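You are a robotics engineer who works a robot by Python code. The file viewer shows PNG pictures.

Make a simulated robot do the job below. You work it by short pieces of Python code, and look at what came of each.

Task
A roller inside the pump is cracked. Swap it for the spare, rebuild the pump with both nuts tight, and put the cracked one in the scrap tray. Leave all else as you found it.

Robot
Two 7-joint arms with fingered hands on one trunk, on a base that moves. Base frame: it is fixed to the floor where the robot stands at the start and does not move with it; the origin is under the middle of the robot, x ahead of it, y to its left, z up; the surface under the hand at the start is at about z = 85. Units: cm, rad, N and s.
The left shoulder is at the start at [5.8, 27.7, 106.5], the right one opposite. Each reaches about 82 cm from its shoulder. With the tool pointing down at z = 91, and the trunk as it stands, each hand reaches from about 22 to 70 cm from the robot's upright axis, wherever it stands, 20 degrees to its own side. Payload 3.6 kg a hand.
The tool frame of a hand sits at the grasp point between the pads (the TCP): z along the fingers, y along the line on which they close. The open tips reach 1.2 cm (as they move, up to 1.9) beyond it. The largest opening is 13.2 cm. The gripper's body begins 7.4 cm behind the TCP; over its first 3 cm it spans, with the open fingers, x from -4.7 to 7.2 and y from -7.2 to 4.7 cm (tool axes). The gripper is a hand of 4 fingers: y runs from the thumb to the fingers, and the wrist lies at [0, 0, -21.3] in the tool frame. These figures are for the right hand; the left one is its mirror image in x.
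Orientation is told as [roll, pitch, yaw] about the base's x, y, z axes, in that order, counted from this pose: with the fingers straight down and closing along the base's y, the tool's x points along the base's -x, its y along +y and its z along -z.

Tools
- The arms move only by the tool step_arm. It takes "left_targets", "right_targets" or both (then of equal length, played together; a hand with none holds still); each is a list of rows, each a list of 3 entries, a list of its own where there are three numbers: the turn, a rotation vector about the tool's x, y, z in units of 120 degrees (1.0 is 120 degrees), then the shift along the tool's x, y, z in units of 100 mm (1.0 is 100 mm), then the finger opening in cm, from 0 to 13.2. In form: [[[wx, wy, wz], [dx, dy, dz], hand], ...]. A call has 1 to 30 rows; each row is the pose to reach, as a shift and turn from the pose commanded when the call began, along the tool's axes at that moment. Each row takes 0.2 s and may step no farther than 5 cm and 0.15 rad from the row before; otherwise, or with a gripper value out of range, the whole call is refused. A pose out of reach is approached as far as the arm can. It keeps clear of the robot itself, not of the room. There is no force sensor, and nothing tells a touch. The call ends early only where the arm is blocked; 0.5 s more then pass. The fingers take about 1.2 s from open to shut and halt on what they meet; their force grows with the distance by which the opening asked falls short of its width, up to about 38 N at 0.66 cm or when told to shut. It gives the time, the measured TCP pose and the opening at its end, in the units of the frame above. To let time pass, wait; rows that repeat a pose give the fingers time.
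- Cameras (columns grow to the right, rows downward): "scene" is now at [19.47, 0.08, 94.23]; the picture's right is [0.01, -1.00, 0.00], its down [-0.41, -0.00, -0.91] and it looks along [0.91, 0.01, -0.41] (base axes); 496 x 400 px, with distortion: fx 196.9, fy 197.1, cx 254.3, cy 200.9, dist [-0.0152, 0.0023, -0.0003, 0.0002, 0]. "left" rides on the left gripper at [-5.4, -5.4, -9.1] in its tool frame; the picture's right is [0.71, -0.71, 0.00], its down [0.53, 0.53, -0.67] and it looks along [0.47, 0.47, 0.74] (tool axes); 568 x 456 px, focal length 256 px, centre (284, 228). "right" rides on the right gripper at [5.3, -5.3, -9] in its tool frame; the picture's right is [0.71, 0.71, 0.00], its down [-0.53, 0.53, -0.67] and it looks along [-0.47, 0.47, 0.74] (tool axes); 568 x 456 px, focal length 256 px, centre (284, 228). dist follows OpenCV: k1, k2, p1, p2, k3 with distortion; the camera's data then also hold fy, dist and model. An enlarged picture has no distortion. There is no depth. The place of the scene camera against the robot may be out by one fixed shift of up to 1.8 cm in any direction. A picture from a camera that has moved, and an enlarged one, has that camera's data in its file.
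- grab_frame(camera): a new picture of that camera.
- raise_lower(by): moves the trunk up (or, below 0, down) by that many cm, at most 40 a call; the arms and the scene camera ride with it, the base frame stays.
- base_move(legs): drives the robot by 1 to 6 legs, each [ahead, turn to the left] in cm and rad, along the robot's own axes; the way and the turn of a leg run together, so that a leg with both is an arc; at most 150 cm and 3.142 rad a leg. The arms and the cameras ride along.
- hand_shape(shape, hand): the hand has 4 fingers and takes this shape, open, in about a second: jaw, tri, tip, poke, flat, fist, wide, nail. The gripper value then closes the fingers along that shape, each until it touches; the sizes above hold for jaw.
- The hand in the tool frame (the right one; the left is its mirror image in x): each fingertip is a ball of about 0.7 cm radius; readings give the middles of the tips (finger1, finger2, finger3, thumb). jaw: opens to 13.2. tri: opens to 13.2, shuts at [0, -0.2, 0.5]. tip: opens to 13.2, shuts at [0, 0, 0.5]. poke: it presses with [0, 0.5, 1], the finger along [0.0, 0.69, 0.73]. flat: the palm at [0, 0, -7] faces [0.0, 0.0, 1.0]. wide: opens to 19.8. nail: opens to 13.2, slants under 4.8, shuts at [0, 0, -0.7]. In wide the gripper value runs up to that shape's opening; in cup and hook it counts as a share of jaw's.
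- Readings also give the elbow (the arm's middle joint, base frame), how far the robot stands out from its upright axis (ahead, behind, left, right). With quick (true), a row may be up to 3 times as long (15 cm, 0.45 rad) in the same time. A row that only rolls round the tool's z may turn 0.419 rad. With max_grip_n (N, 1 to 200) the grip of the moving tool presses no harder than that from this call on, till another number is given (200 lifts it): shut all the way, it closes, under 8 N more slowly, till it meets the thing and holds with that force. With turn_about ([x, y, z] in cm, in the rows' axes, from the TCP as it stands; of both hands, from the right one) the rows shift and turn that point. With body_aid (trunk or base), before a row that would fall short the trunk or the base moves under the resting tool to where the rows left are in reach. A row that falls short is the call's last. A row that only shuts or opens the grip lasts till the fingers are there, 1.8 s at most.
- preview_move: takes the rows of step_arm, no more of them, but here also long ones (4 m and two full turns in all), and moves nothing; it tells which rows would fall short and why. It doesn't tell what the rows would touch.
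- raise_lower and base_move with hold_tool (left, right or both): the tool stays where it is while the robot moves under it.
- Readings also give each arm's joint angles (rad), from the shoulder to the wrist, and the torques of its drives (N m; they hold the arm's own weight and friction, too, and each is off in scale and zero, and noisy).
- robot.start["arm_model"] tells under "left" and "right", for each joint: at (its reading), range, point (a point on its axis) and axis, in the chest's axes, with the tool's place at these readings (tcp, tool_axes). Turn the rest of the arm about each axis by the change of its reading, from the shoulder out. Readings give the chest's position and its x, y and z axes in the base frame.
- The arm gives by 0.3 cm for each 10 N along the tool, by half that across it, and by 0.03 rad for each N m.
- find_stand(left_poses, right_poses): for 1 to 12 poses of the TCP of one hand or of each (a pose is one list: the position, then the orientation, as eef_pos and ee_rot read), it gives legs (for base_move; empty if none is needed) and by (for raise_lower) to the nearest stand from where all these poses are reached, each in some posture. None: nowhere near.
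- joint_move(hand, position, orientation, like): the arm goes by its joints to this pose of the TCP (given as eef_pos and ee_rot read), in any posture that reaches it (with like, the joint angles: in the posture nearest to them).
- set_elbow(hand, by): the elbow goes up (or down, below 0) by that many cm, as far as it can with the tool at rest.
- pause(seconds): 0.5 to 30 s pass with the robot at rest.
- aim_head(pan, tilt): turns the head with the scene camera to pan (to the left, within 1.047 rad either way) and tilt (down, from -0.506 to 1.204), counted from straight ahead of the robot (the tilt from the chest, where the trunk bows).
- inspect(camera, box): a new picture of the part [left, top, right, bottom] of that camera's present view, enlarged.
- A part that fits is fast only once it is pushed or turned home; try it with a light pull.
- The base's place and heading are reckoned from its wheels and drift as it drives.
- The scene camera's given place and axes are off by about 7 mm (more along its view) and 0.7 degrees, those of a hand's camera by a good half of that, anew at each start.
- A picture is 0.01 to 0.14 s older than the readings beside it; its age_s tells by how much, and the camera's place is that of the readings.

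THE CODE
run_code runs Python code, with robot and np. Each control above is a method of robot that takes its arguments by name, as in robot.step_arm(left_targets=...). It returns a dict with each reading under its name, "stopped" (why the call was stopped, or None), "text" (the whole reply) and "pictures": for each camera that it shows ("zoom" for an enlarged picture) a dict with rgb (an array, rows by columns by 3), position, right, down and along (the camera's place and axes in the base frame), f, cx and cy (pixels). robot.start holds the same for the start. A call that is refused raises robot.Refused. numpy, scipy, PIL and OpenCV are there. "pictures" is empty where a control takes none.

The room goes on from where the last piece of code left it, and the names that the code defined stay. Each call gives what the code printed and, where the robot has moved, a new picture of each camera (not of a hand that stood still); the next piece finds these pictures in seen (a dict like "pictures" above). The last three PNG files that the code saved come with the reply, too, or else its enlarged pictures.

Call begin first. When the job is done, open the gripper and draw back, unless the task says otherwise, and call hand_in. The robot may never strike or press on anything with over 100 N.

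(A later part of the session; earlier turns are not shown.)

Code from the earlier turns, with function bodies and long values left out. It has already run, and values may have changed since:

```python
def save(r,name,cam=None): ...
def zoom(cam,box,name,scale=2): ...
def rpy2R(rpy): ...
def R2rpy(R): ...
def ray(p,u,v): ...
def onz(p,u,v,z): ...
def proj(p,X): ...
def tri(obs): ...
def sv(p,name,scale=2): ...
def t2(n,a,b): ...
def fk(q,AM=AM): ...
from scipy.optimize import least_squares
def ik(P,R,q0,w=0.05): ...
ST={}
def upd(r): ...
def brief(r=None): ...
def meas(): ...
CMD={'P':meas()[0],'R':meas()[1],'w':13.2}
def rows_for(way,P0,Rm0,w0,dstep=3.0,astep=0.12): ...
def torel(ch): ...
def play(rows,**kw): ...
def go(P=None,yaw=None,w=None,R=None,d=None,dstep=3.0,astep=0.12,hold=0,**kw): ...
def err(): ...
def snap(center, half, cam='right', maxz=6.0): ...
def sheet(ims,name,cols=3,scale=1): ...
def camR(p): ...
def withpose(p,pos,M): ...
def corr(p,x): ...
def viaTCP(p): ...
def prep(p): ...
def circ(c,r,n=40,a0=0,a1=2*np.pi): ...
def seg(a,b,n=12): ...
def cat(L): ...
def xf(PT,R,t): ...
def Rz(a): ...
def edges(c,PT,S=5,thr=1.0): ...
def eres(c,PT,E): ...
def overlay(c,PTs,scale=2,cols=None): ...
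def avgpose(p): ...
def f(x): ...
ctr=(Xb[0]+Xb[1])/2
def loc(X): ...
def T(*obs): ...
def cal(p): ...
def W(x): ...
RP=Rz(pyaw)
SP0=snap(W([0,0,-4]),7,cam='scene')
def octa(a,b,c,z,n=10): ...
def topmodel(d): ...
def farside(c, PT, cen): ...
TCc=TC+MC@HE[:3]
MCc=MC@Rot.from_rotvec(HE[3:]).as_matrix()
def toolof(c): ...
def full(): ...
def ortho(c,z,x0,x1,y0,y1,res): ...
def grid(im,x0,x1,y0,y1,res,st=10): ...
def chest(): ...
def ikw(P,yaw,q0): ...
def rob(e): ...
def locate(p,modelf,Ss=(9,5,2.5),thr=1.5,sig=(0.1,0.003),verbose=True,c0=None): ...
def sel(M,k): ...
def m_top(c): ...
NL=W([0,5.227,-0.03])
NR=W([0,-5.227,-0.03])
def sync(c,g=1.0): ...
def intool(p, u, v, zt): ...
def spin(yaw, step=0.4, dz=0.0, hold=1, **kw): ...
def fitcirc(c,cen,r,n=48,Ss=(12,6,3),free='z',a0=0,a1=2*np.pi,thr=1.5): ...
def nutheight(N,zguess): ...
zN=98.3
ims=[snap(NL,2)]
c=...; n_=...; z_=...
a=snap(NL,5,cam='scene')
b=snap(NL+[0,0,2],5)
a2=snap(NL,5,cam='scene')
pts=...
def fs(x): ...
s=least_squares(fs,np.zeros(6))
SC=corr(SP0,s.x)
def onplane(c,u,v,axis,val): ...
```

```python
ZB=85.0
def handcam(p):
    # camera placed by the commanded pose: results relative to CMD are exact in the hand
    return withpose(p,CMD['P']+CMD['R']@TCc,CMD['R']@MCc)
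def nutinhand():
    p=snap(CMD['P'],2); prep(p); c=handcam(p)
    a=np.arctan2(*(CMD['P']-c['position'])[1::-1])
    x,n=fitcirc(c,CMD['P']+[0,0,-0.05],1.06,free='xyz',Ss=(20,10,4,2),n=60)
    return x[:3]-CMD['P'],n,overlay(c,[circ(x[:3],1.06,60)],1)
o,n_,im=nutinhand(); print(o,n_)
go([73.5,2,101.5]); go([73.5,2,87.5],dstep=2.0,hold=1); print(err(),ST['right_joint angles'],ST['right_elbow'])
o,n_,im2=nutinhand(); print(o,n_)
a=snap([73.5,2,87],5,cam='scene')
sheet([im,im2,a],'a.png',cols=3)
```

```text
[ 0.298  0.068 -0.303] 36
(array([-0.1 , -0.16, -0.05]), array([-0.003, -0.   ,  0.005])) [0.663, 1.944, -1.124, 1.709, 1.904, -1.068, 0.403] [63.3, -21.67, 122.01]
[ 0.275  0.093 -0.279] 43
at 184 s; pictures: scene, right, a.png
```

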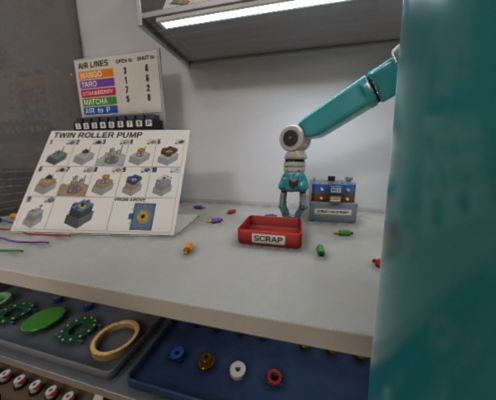

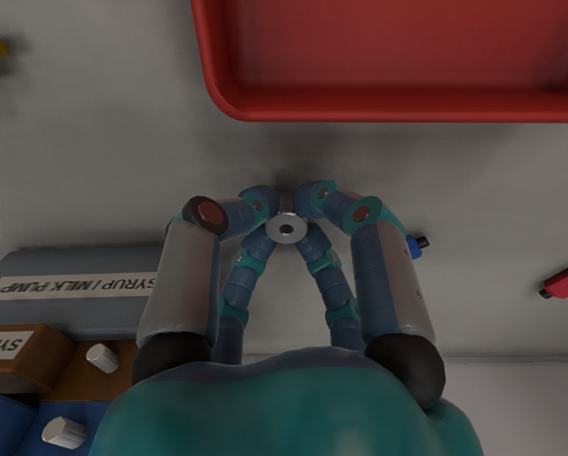

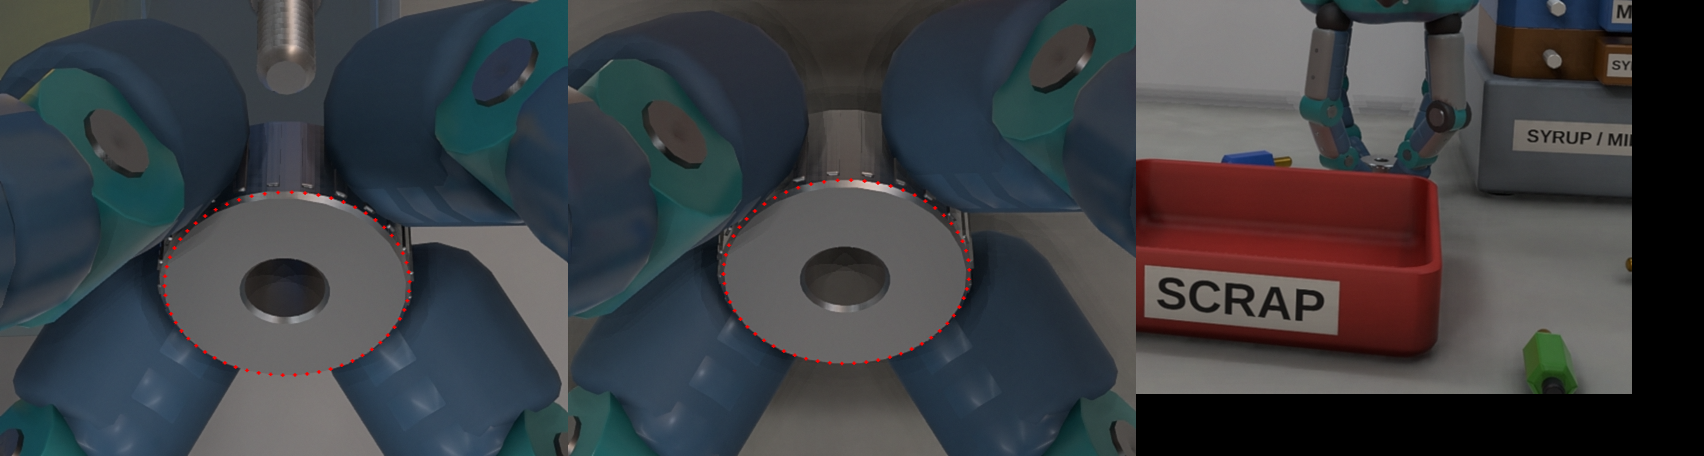

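```python
go([73.5,2,86.35],dstep=0.4,hold=2); print(err()); o,n_,im=nutinhand(); print(o,n_)
go(w=3.2,hold=2); o,n_,im2=nutinhand(); print(o,n_)
PARK={'nutL':CMD['P'].copy()}
go([73.5,2,102],dstep=2.5)
go([*NR[:2],102],yaw=-2.3,w=8,hold=2); print(err(),ST['right_joint angles'],ST['right_elbow'])
p=snap(W([0,-2,-1.5]),8); c=locate(p,m_top); sync(c,0.8)
go([*NR[:2],102],yaw=-2.3,w=3.4,hold=2)
go([*NR[:2],98.28],dstep=1.0,hold=2)
z_,n_,c=nutheight(NR,98.17); print(z_,n_,c['nin'],c['TP']-NR)
b=snap(NR,2); NUT_R0=b
sheet([im,im2,b,overlay(c,c['M'],1)],'a.png',cols=2)
```

```text
(array([-0.13, -0.01, -0.06]), array([-0.003, -0.   ,  0.005]))
[ 0.221  0.093 -0.228] 38
[ 0.009  0.115 -0.12 ] 39
(array([-0.011,  0.005, -0.19 ]), array([-0.001, -0.004,  0.001])) [0.658, 2.257, -1.274, 1.3, 2.321, -1.311, 1.278] [58.34, -26.98, 128.81]
  locate: inl 84/148 med 0.18 tool [ 83.974 -13.801 101.793] [ 0.002  0.001 -2.3  ] d [-0.078 -0.016 -0.207] corr [-0.028  0.055 -0.017]
98.17683203617815 24 74 [ 0.002 -0.004  0.19 ]
at 194 s; pictures: scene, right, a.png
```

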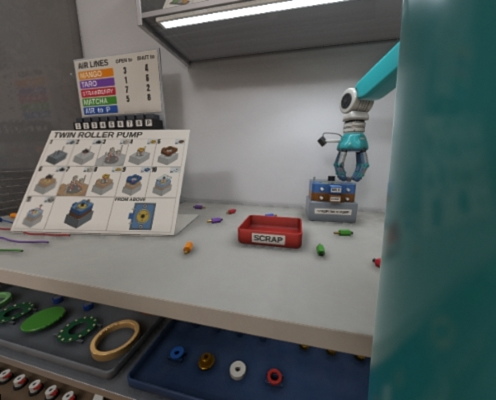

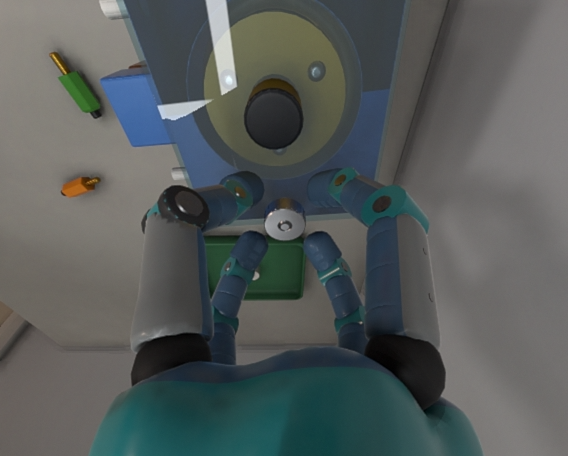

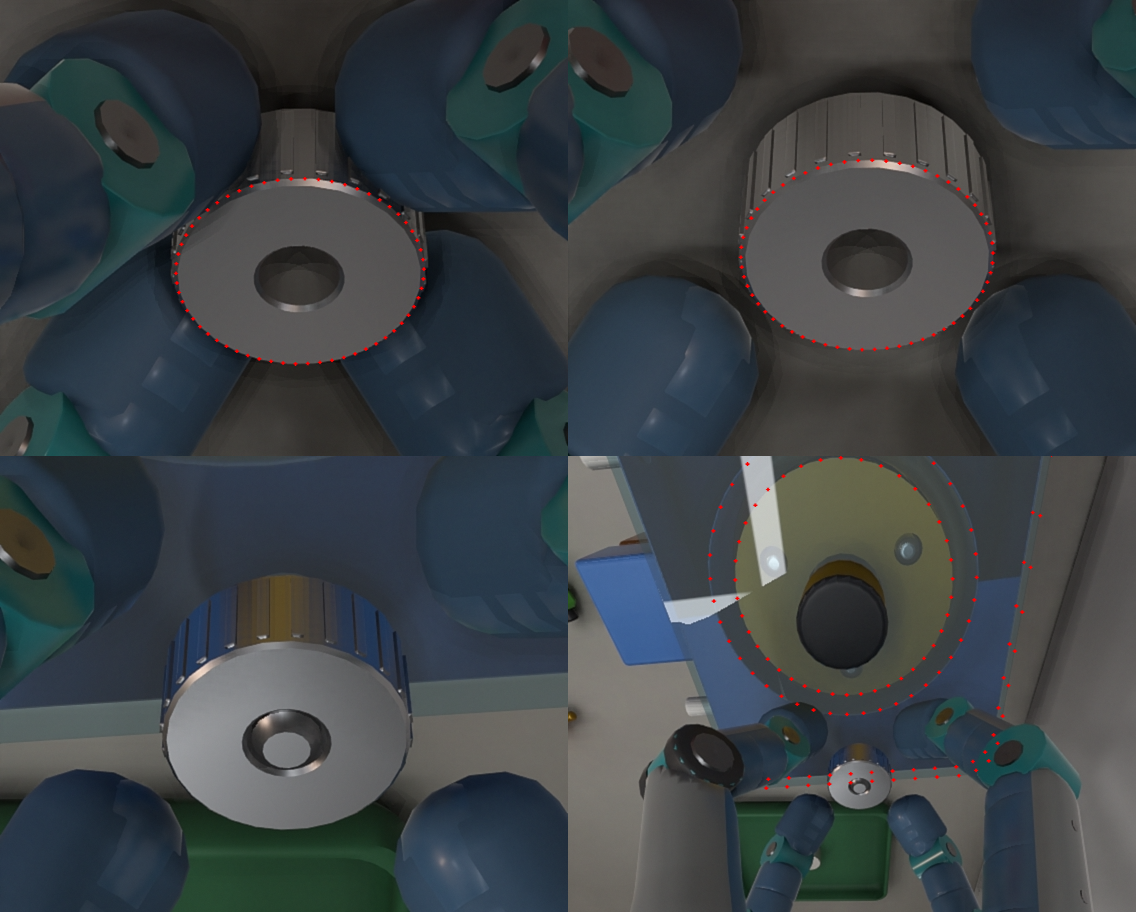

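```python
go(d=[0,0,-0.08],hold=1)
ims=[]
go(w=0.0,max_grip_n=4,hold=2); ims.append(snap(NR,2)); print(ST['right_width'],ST['right_joint torques'][6])
for k in range(5):
    spin(-2.3+0.1*(k+1),hold=1); ims.append(snap(NR,2)); print(ST['right_width'],ST['right_joint torques'][6],err()[1])
sheet(ims,'a.png',cols=3)
```

```text
1.18 -0.29
1.17 -0.25 [-0.002 -0.001  0.005]
1.36 -0.2 [-0.003  0.002  0.005]
1.36 -0.31 [-0.004  0.002  0.004]
1.35 -0.24 [ 0.003 -0.003  0.008]
1.23 -0.27 [0.    0.002 0.002]
at 201 s; pictures: scene, right, a.png
```

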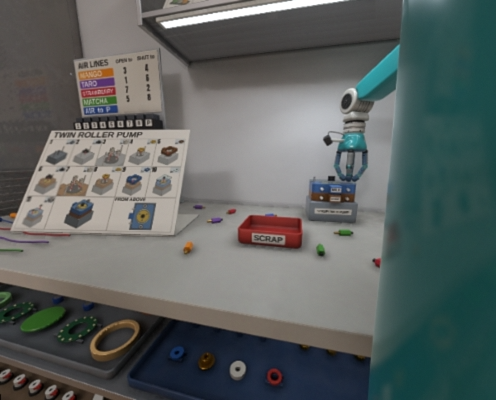

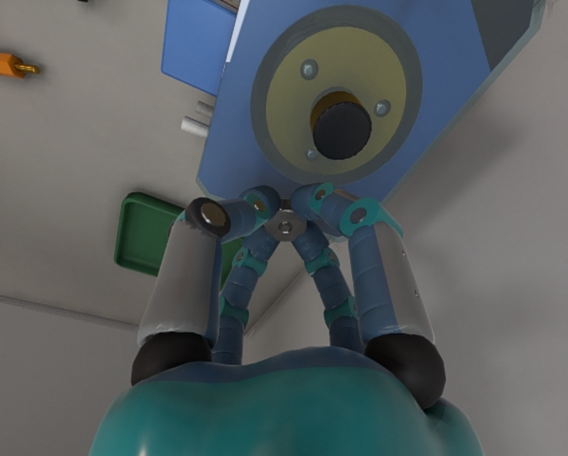

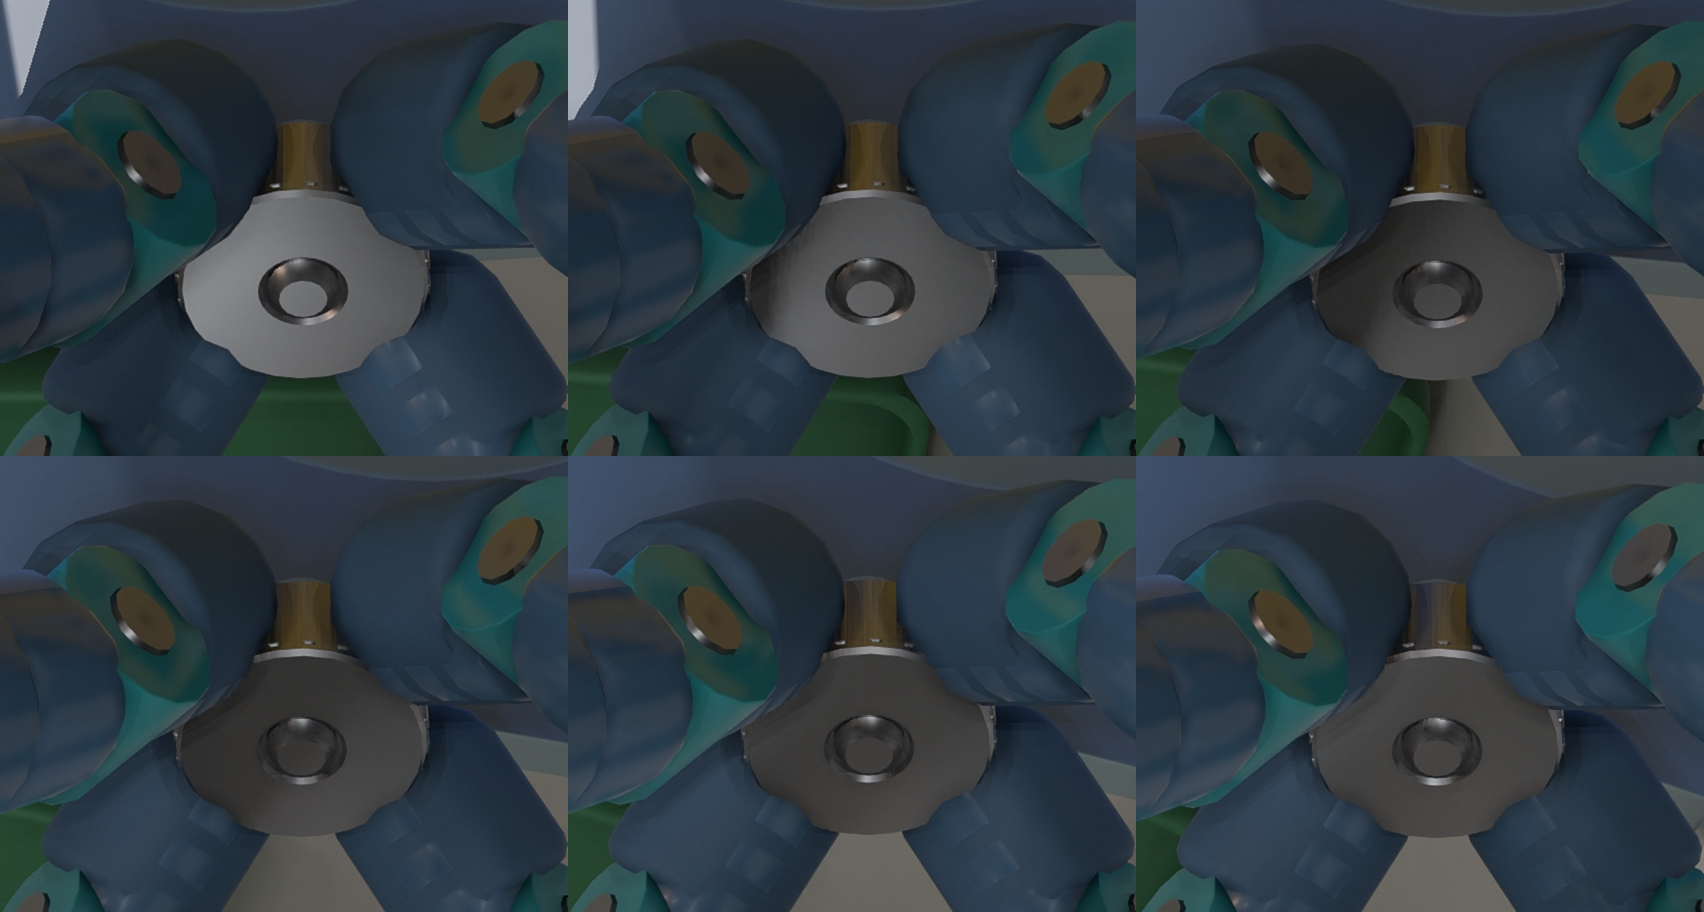

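```python
spin(0.84,step=0.35); go(w=3.4,d=[0,0,0.05],hold=3); spin(-2.3,hold=1)
z_,n_,c=nutheight(NR,98.22); print('nut z',round(z_,3),n_,c['nin'],c['TP']-NR)
ims=[]
for k in range(6):
    go(w=0.0,max_grip_n=4); w_=ST['right_width']
    spin(0.84,step=0.35)
    go(w=3.4,d=[0,0,0.04],hold=3); spin(-2.3,hold=1)
    z_,n_,c=nutheight(NR,z_+0.04); print(k,w_,'nut z',round(z_,3),n_,c['nin'],c['TP']-NR)
    ims.append(snap(NR,2))
sheet(ims,'a.png',cols=3)
```

```text
nut z 98.224 24 60 [0.028 0.102 0.103]
0 1.76 nut z 98.274 24 54 [ 0.002 -0.006  0.153]
1 1.61 nut z 98.327 24 54 [-0.008 -0.003  0.26 ]
2 1.4 nut z 98.374 24 52 [0.039 0.01  0.194]
3 1.68 nut z 98.423 24 53 [-0.025  0.052  0.184]
4 1.27 nut z 98.477 24 55 [-0.049  0.075  0.272]
5 1.54 nut z 98.485 24 55 [ 0.047 -0.011  0.381]
at 258 s; pictures: scene, right, a.png
```

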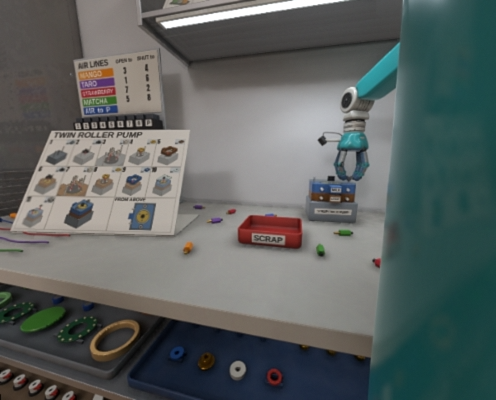

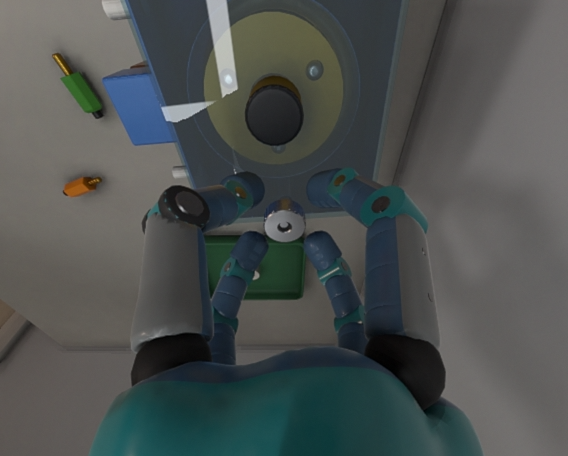

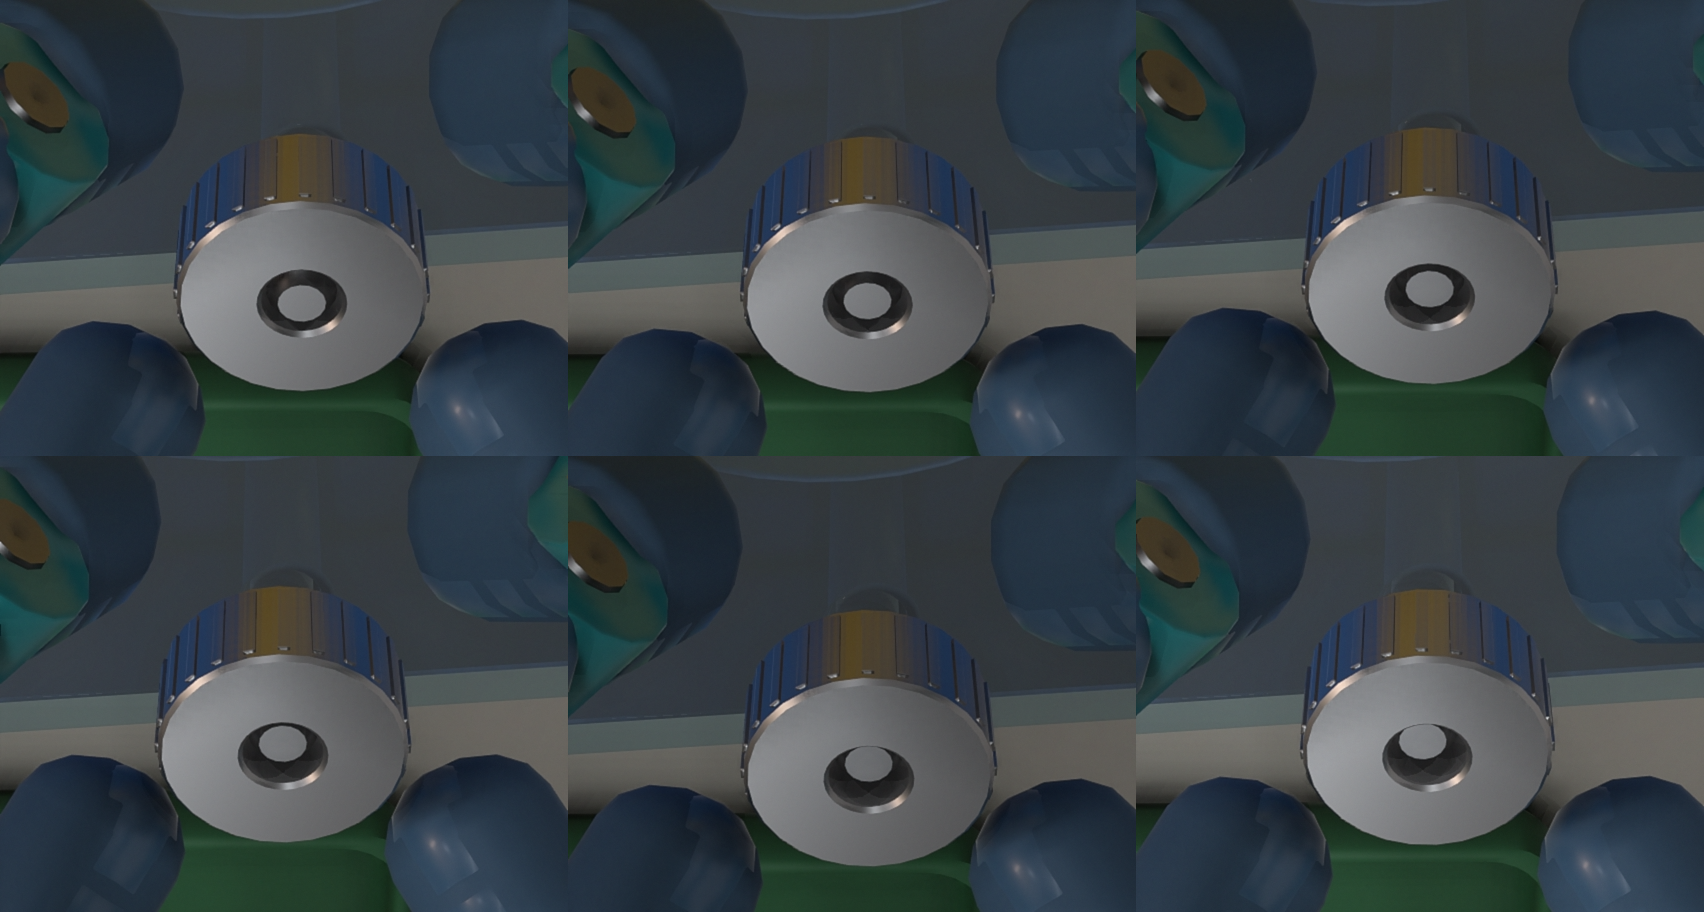

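```python
spin(-0.7,hold=0)
go([NR[0],NR[1],98.55],hold=1)
go(w=0.0,max_grip_n=4); print(ST['right_width'],err())
go(d=[0,0,0.5],dstep=0.25,hold=1)
go(d=[0,0,2.5],dstep=0.5,hold=1); a2=snap(NR,5,cam='scene'); print(ST['right_width'],err())
o,n_,im=nutinhand(); print(o,n_)
assert n_>25 and np.linalg.norm(o)<0.8
go([72,-4.5,102],yaw=-0.646); go([72,-4.5,87.5],dstep=2.0,hold=1); print(err())
go([72,-4.5,86.38],dstep=0.4,hold=2); print(err())
go(w=3.2,hold=2); o,n_,im2=nutinhand(); print(o,n_)
PARK['nutR']=CMD['P'].copy()
go([72,-4.5,102],dstep=2.5)
go([*W([0,0,0])[:2],102],yaw=-0.646,w=10,hold=2)
p=snap(W([0,0,-1.5]),8); c=locate(p,m_top); sync(c,0.8)
sheet([a2,im,im2,overlay(c,c['M'],1)],'a.png',cols=2)
```

```text
1.48 (array([ 0.059, -0.065,  0.07 ]), array([0.001, 0.004, 0.003]))
1.45 (array([0.149, 0.195, 0.05 ]), array([0.001, 0.004, 0.003]))
[ 0.382  0.102 -0.596] 48
(array([-0.16, -0.06, -0.02]), array([ 0.004, -0.001,  0.002]))
(array([-0.11,  0.05,  0.07]), array([ 0.003, -0.002,  0.002]))
[ 0.07   0.041 -0.197] 34
  locate: inl 83/148 med 0.46 tool [ 83.291  -8.715 102.201] [ 0.001  0.005 -0.648] d [-0.033 -0.107  0.201] corr [0.005 0.071 0.026]
at 275 s; pictures: scene, right, a.png
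```

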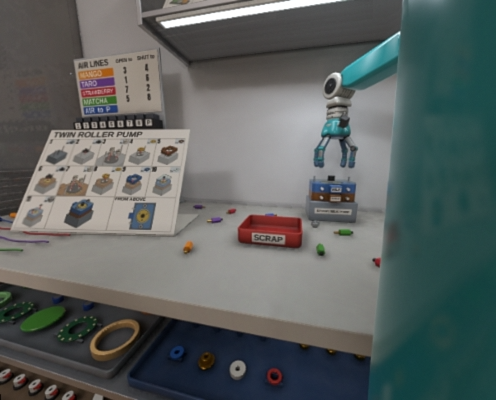

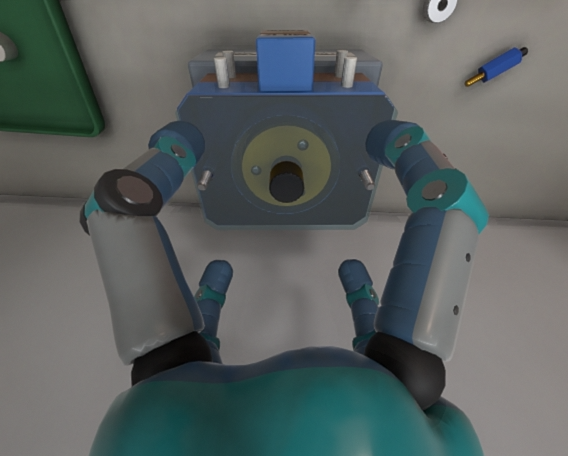

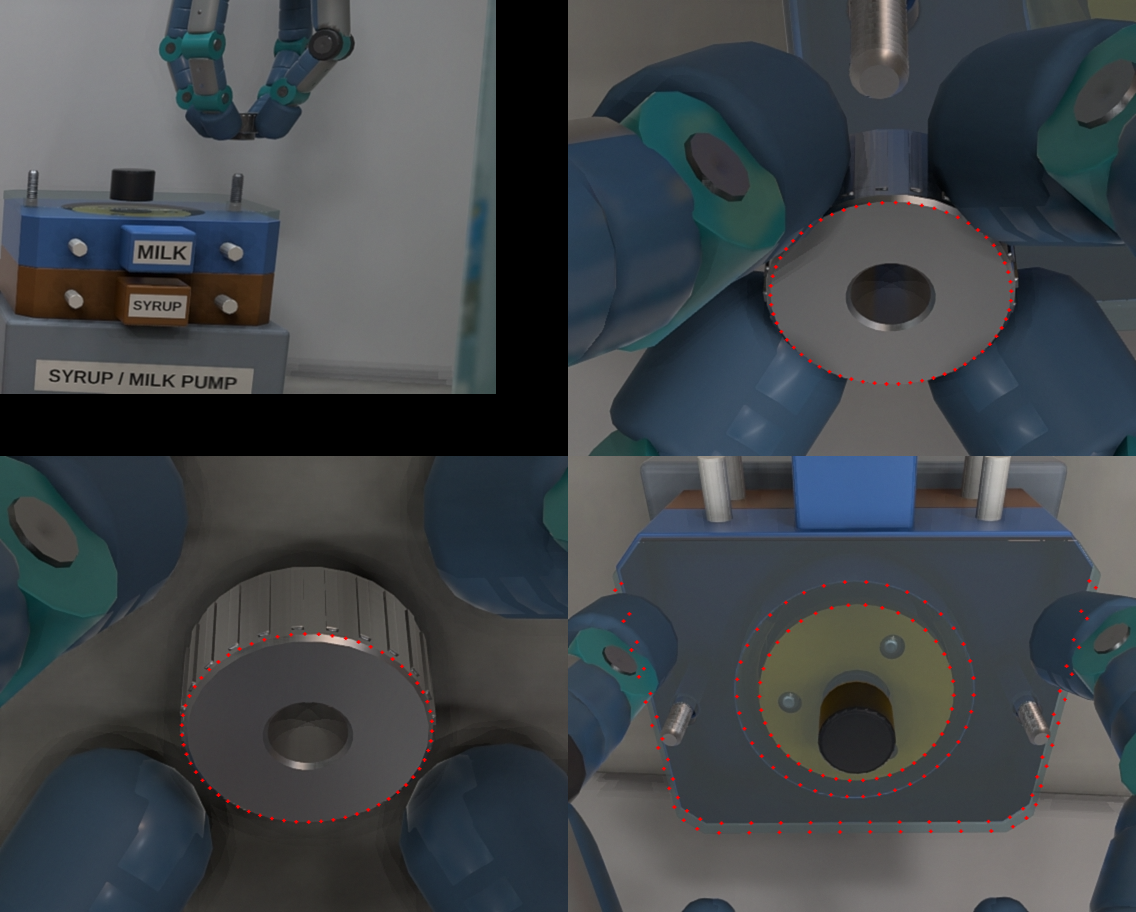

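```python
def preview(ways):
    rows=[(np.array(P,float),rpy2R([0,0,y]),CMD['w']) for P,y in ways]
    r=robot.preview_move(right_targets=torel(rows)); print(r['text'])
preview([([70,5,102],-0.646),([47,9,100],-0.646),([47,9,86.9],-0.646)])
go([*W([0,0,0])[:2],102],yaw=-0.646,w=3.4,hold=2)
go([*W([0,0,0])[:2],98.22],dstep=1.0,hold=2); print(err())
G0=snap(W([0,0,-1.5]),9)
go(w=0.0,max_grip_n=7,hold=1); print(ST['right_width'],ST['right_fingertips'],err())
GRASP={'lid':(CMD['P'].copy(),CMD['R'].copy())}
G1=snap(W([0,0,-1.5]),9)
go(d=[0,0,0.6],dstep=0.2,hold=1); a=snap(W([0,0,-1]),7,cam='scene'); print(err())
go(d=[0,0,2.6],dstep=0.4,hold=1); a2=snap(W([0,0,-1]),7,cam='scene'); print(ST['right_width'],err())
G2=snap(W([0,0,0]),9)
sheet([G0,G1,G2,a,a2],'a.png',cols=3)
```

```text
every row is in reach
right fingertips at the last pose, as now bent (base frame): [[42.5, 12.2, 86.2], [50.3, 13.4, 86.3], [51.5, 5.5, 86.3], [43.6, 4.3, 86.2]]
(array([0.015, 0.119, 0.04 ]), array([ 0.002, -0.003,  0.003]))
1.84 [[1.42, 0.01, 0.56], [-0.02, 1.33, 0.36], [-1.48, 0.04, 0.46], [-0.01, -1.62, 0.51]] (array([0.025, 0.129, 0.04 ]), array([ 0.003, -0.001,  0.003]))
(array([0.115, 0.079, 0.16 ]), array([-0.005, -0.002,  0.003]))
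1.83 (array([ 0.145,  0.059, -0.1  ]), array([-0.005, -0.003,  0.005]))
at 281 s; pictures: scene, right, a.png
```

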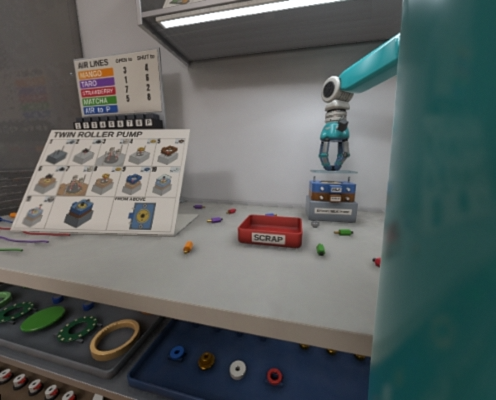

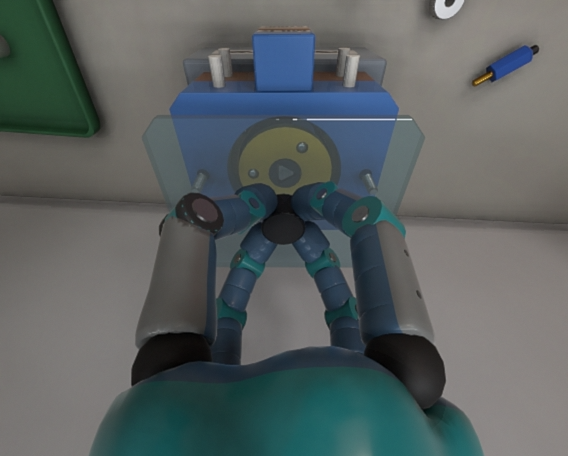

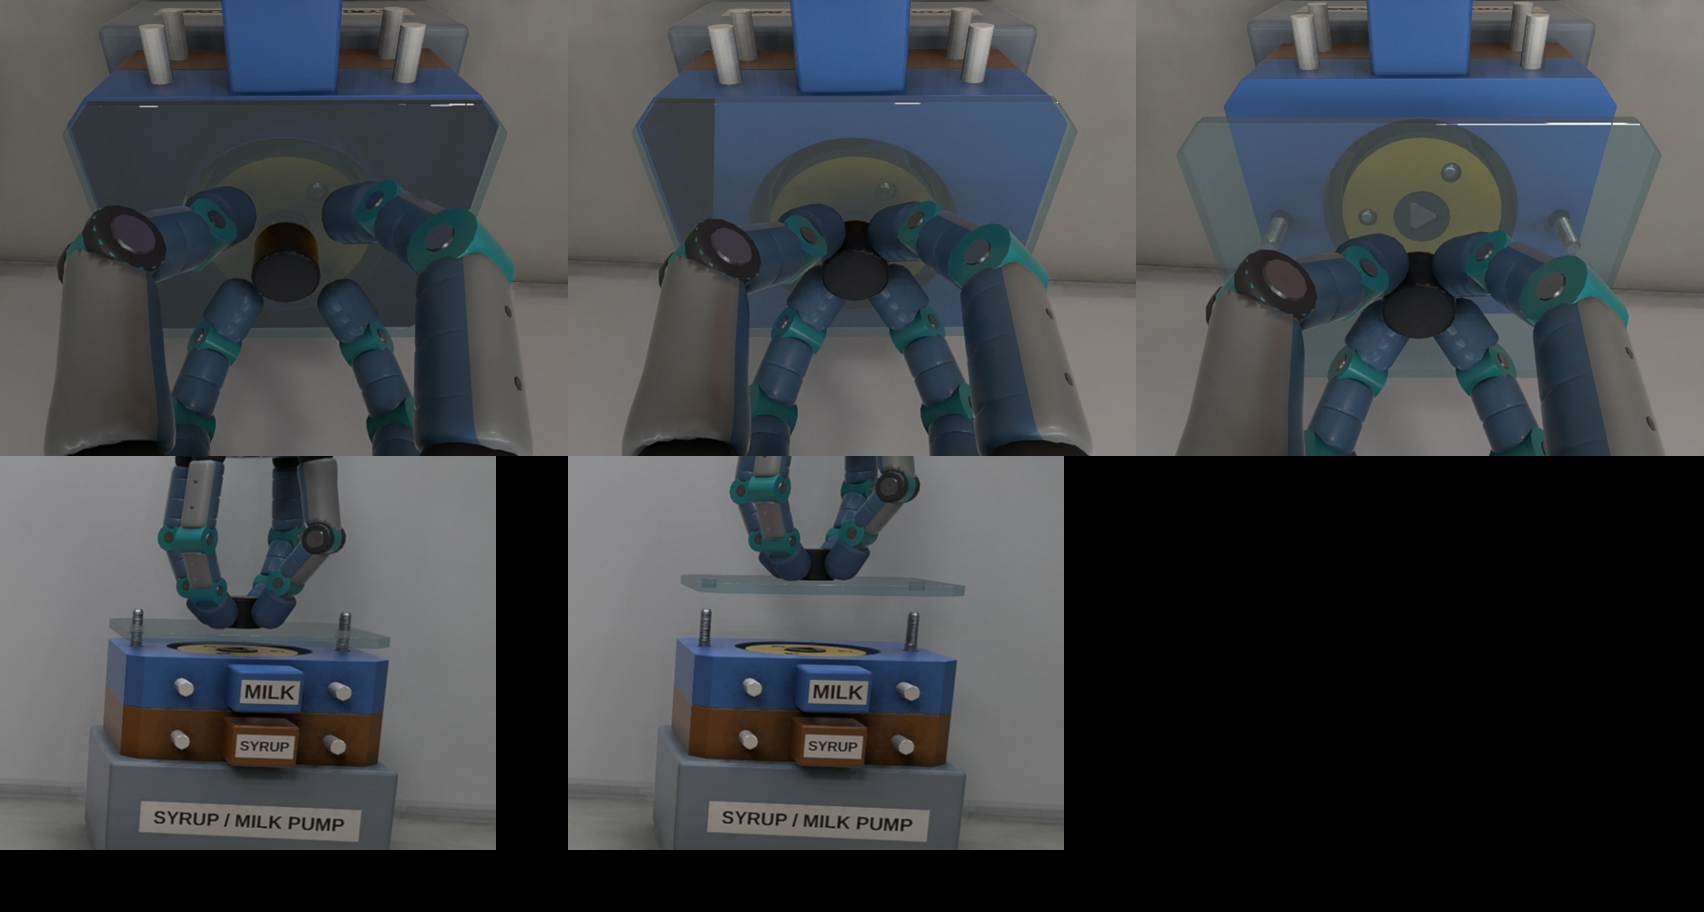

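```python
go([72,4,102],dstep=2.5); go([47.5,9,98],dstep=2.5,hold=1); print(err(),ST['right_joint angles'],ST['right_elbow'])
go([47.5,9,88],dstep=2.0,hold=1); print(err(),ST['right_joint angles'],ST['right_elbow'])
a=snap([47.5,9,87],10,cam='scene'); sv(a,'a.png',1.5)
```

```text
(array([-0.02, -0.19, -0.17]), array([-0.   , -0.004,  0.004])) [1.025, 1.667, -0.791, 2.327, 1.805, -1.553, 1.375] [64.53, -14.64, 119.03]
(array([ 0.  , -0.3 , -0.09]), array([ 0.001, -0.002,  0.004])) [0.883, 1.585, -0.972, 2.337, 1.522, -1.372, 1.41] [64.63, -13.66, 115.17]
at 288 s; pictures: scene, right, a.png
```

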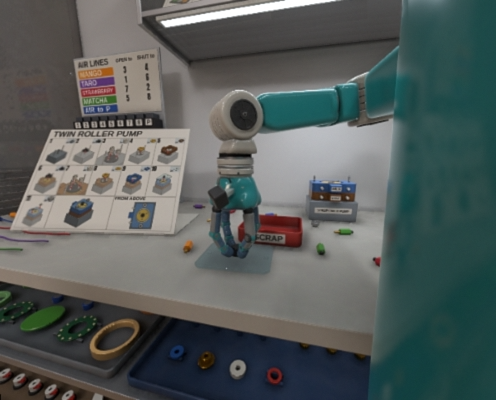

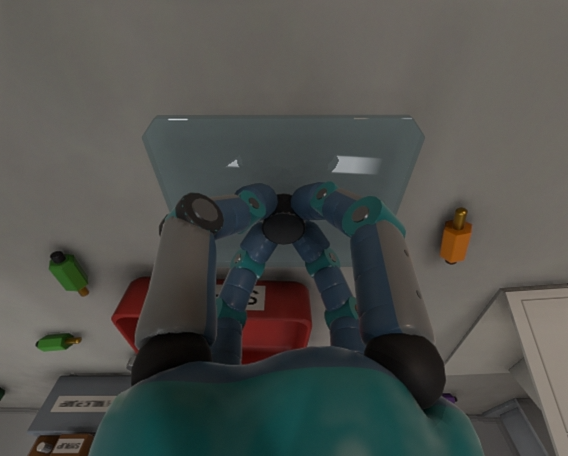

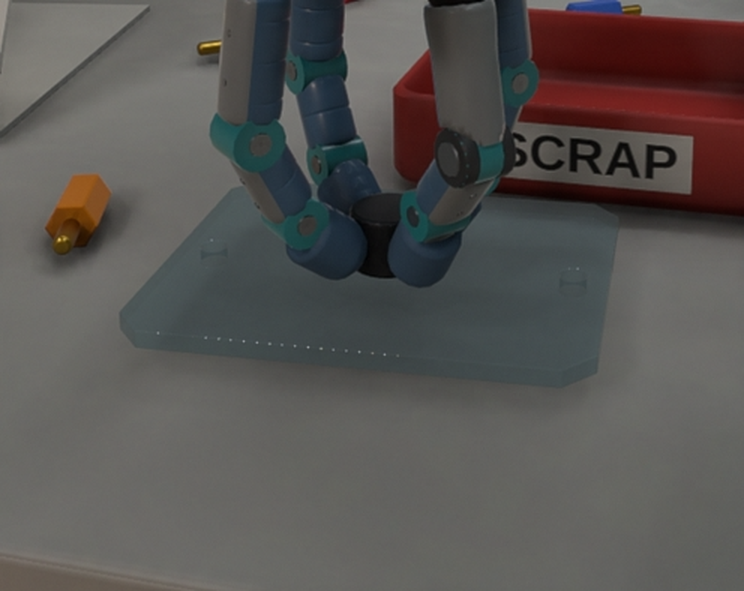

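```python
go([47.5,9,86.93],dstep=0.4,hold=2); print(err())
a=snap([47.5,9,87],10,cam='scene')
go(w=3.4,hold=2); a2=snap([47.5,9,87],10,cam='scene')
PARK['lid']=CMD['P'].copy()
go([47.5,9,98],dstep=2.5); go([70,3,102]); go([81,-8.8,102.5],w=13.2,hold=2); print(err(),ST['right_joint angles'],ST['right_elbow'])
O1=snap(W([0,0,-2.5]),8); O2=snap(W([0,0,-2.2]),4)
sheet([a,a2],'a.png',cols=2); sv(O1,'b.png'); sv(O2,'c.png')
```

```text
(array([ 0.04, -0.11, -0.13]), array([ 0.   , -0.003,  0.003]))
(array([ 0.  ,  0.04, -0.1 ]), array([ 0.003, -0.003,  0.002])) [0.852, 2.232, -1.227, 1.431, 2.152, -1.389, -0.141] [59.14, -27.4, 127.3]
at 296 s; pictures: scene, right, a.png, b.png, c.png
```

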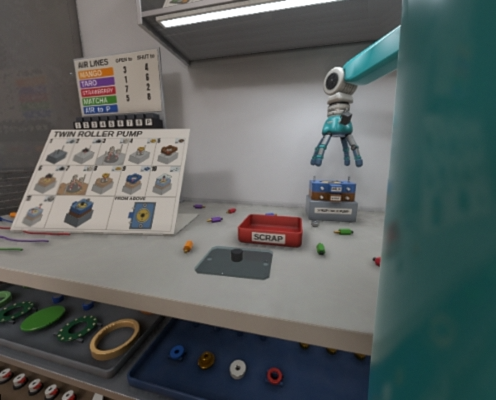

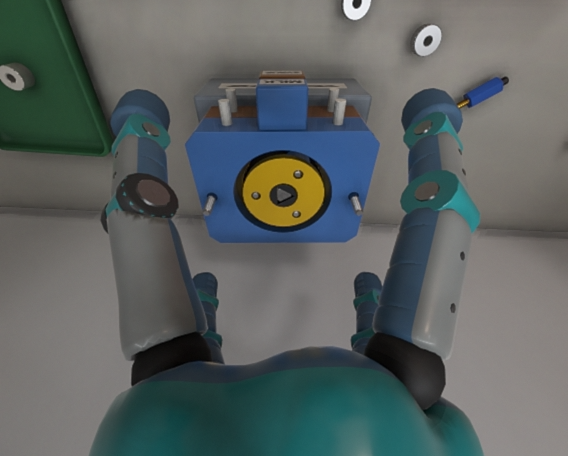

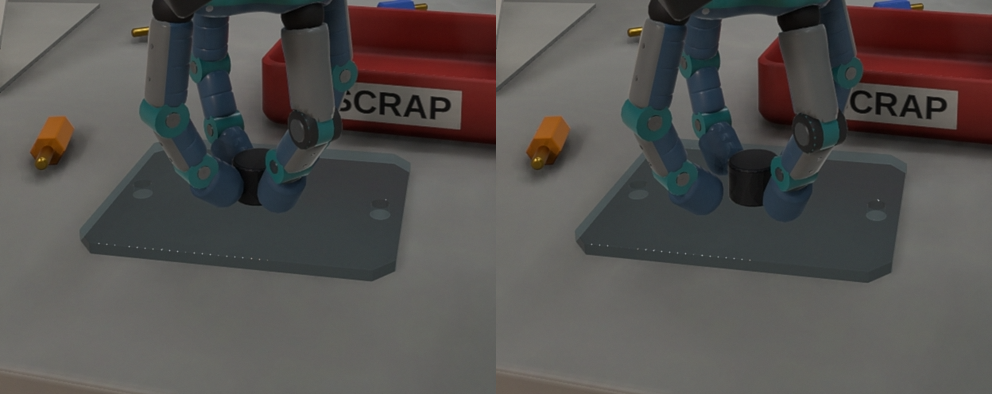

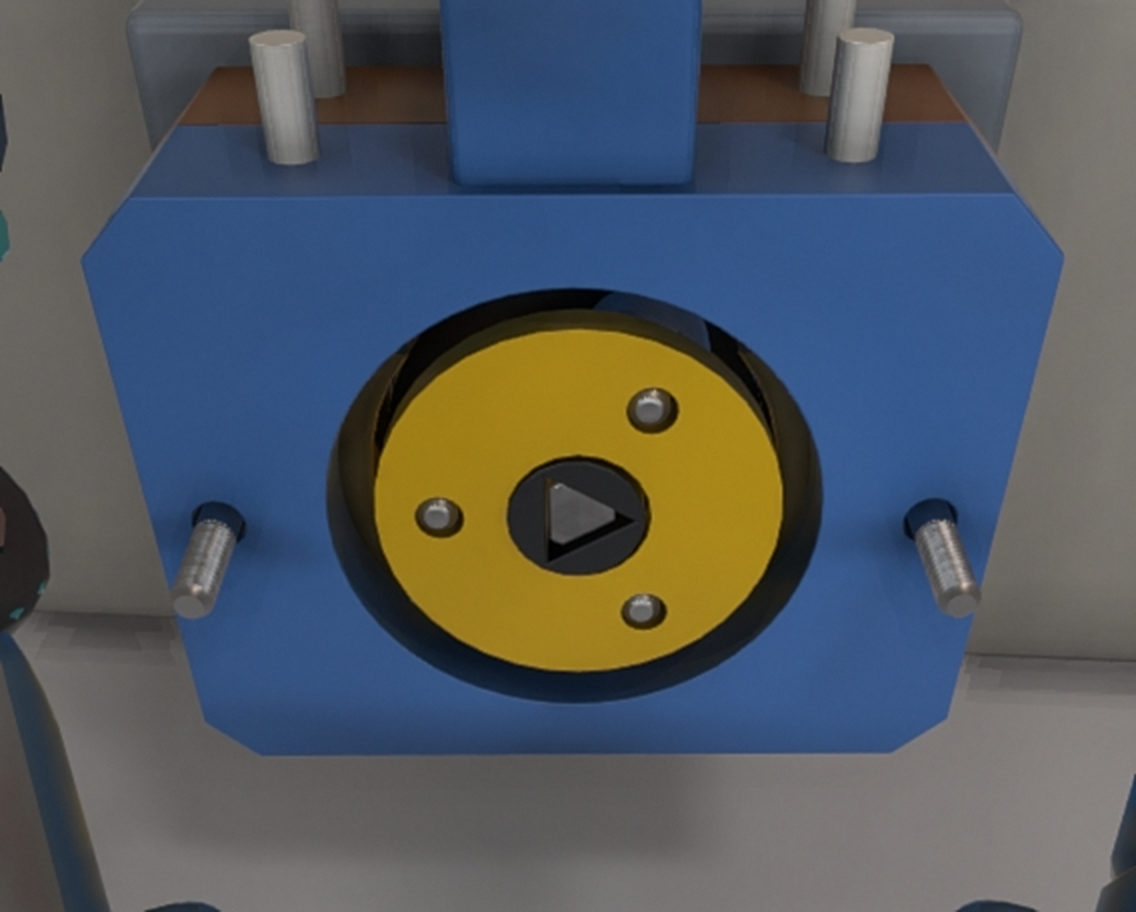

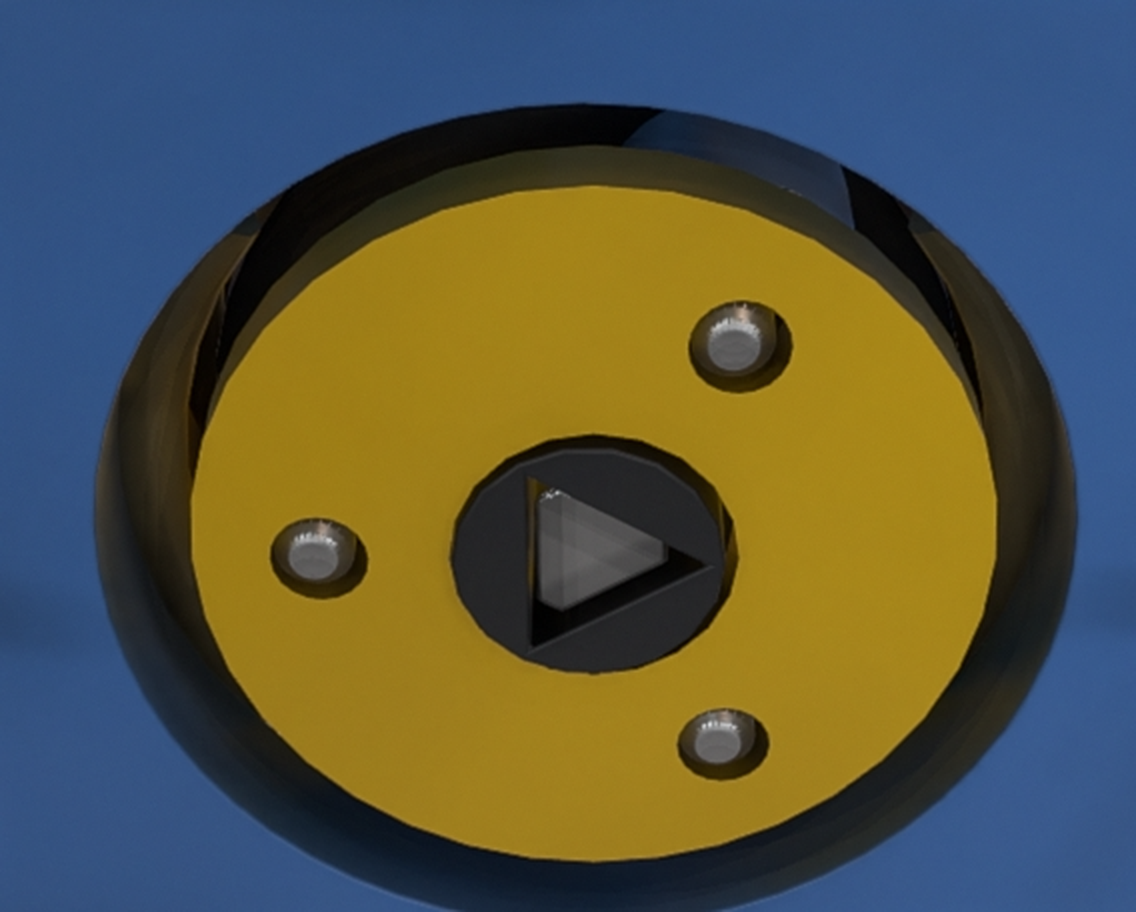

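```python
OV=[O1]
for P,yaw in [([77,-8.8,102.5],-0.646),([79,-13,102],0.14),([78.5,-5,102],-1.43),([82.2,-8.8,102],0.14)]:
    go(P,yaw=yaw,hold=2); OV.append(snap(W([-1.5,0,-4]),11))
def m_blue_top(c):
    o=octa(4.806,6.209,0.8,-1.945)
    return xf(cat(o+[circ([0,0,-1.945],3.62,40),circ([-0.002,0.048,-2.05],2.987,40)]),RP,ctr)
OC=[locate(p,m_blue_top) for p in OV]
def rect(a,b,z,n=10,x0=0): 
    P=[(x0-a,-b),(x0-a,b),(x0+a,b),(x0+a,-b)]; return [seg((*P[i],z),(*P[(i+1)%4],z),n) for i in range(4)]
M2=xf(cat(octa(4.806,6.209,0.8,-4.54)+octa(4.806,6.209,0.8,-7.13)),RP,ctr); M3=xf(cat(rect(5.4,6.75,-7.2)+rect(5.4,6.75,-13.0)+rect(1.17,1.42,-2.3,5,-5.98)),RP,ctr)
sheet([overlay(c,[c['M'],M2,M3],1.5) for c in OC[1:]],'a.png',cols=2)
```

```text
locate: inl 119/128 med 0.20 tool [ 81.05   -8.807 102.418] [ 0.003  0.001 -0.646] d [-1.15  -0.007  0.418] corr [-0.076  0.033 -0.044]
  locate: inl 124/128 med 0.19 tool [ 76.932  -8.75  102.44 ] [ 0.003 -0.001 -0.647] d [-5.268  0.05   0.44 ] corr [-0.018  0.035  0.001]
  locate: inl 125/128 med 0.20 tool [ 79.177 -12.936 101.81 ] [-0.002 -0.002  0.141] d [-3.023 -4.136 -0.19 ] corr [-0.034  0.062 -0.025]
  locate: inl 127/128 med 0.23 tool [ 78.446  -4.927 101.799] [ 0.003 -0.005 -1.431] d [-3.754  3.873 -0.201] corr [ 0.047  0.026 -0.059]
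  locate: inl 123/128 med 0.19 tool [ 82.338  -8.692 101.982] [-0.002 -0.002  0.141] d [ 0.138  0.108 -0.018] corr [-0.011  0.018 -0.003]
at 306 s; pictures: scene, right, a.png
```

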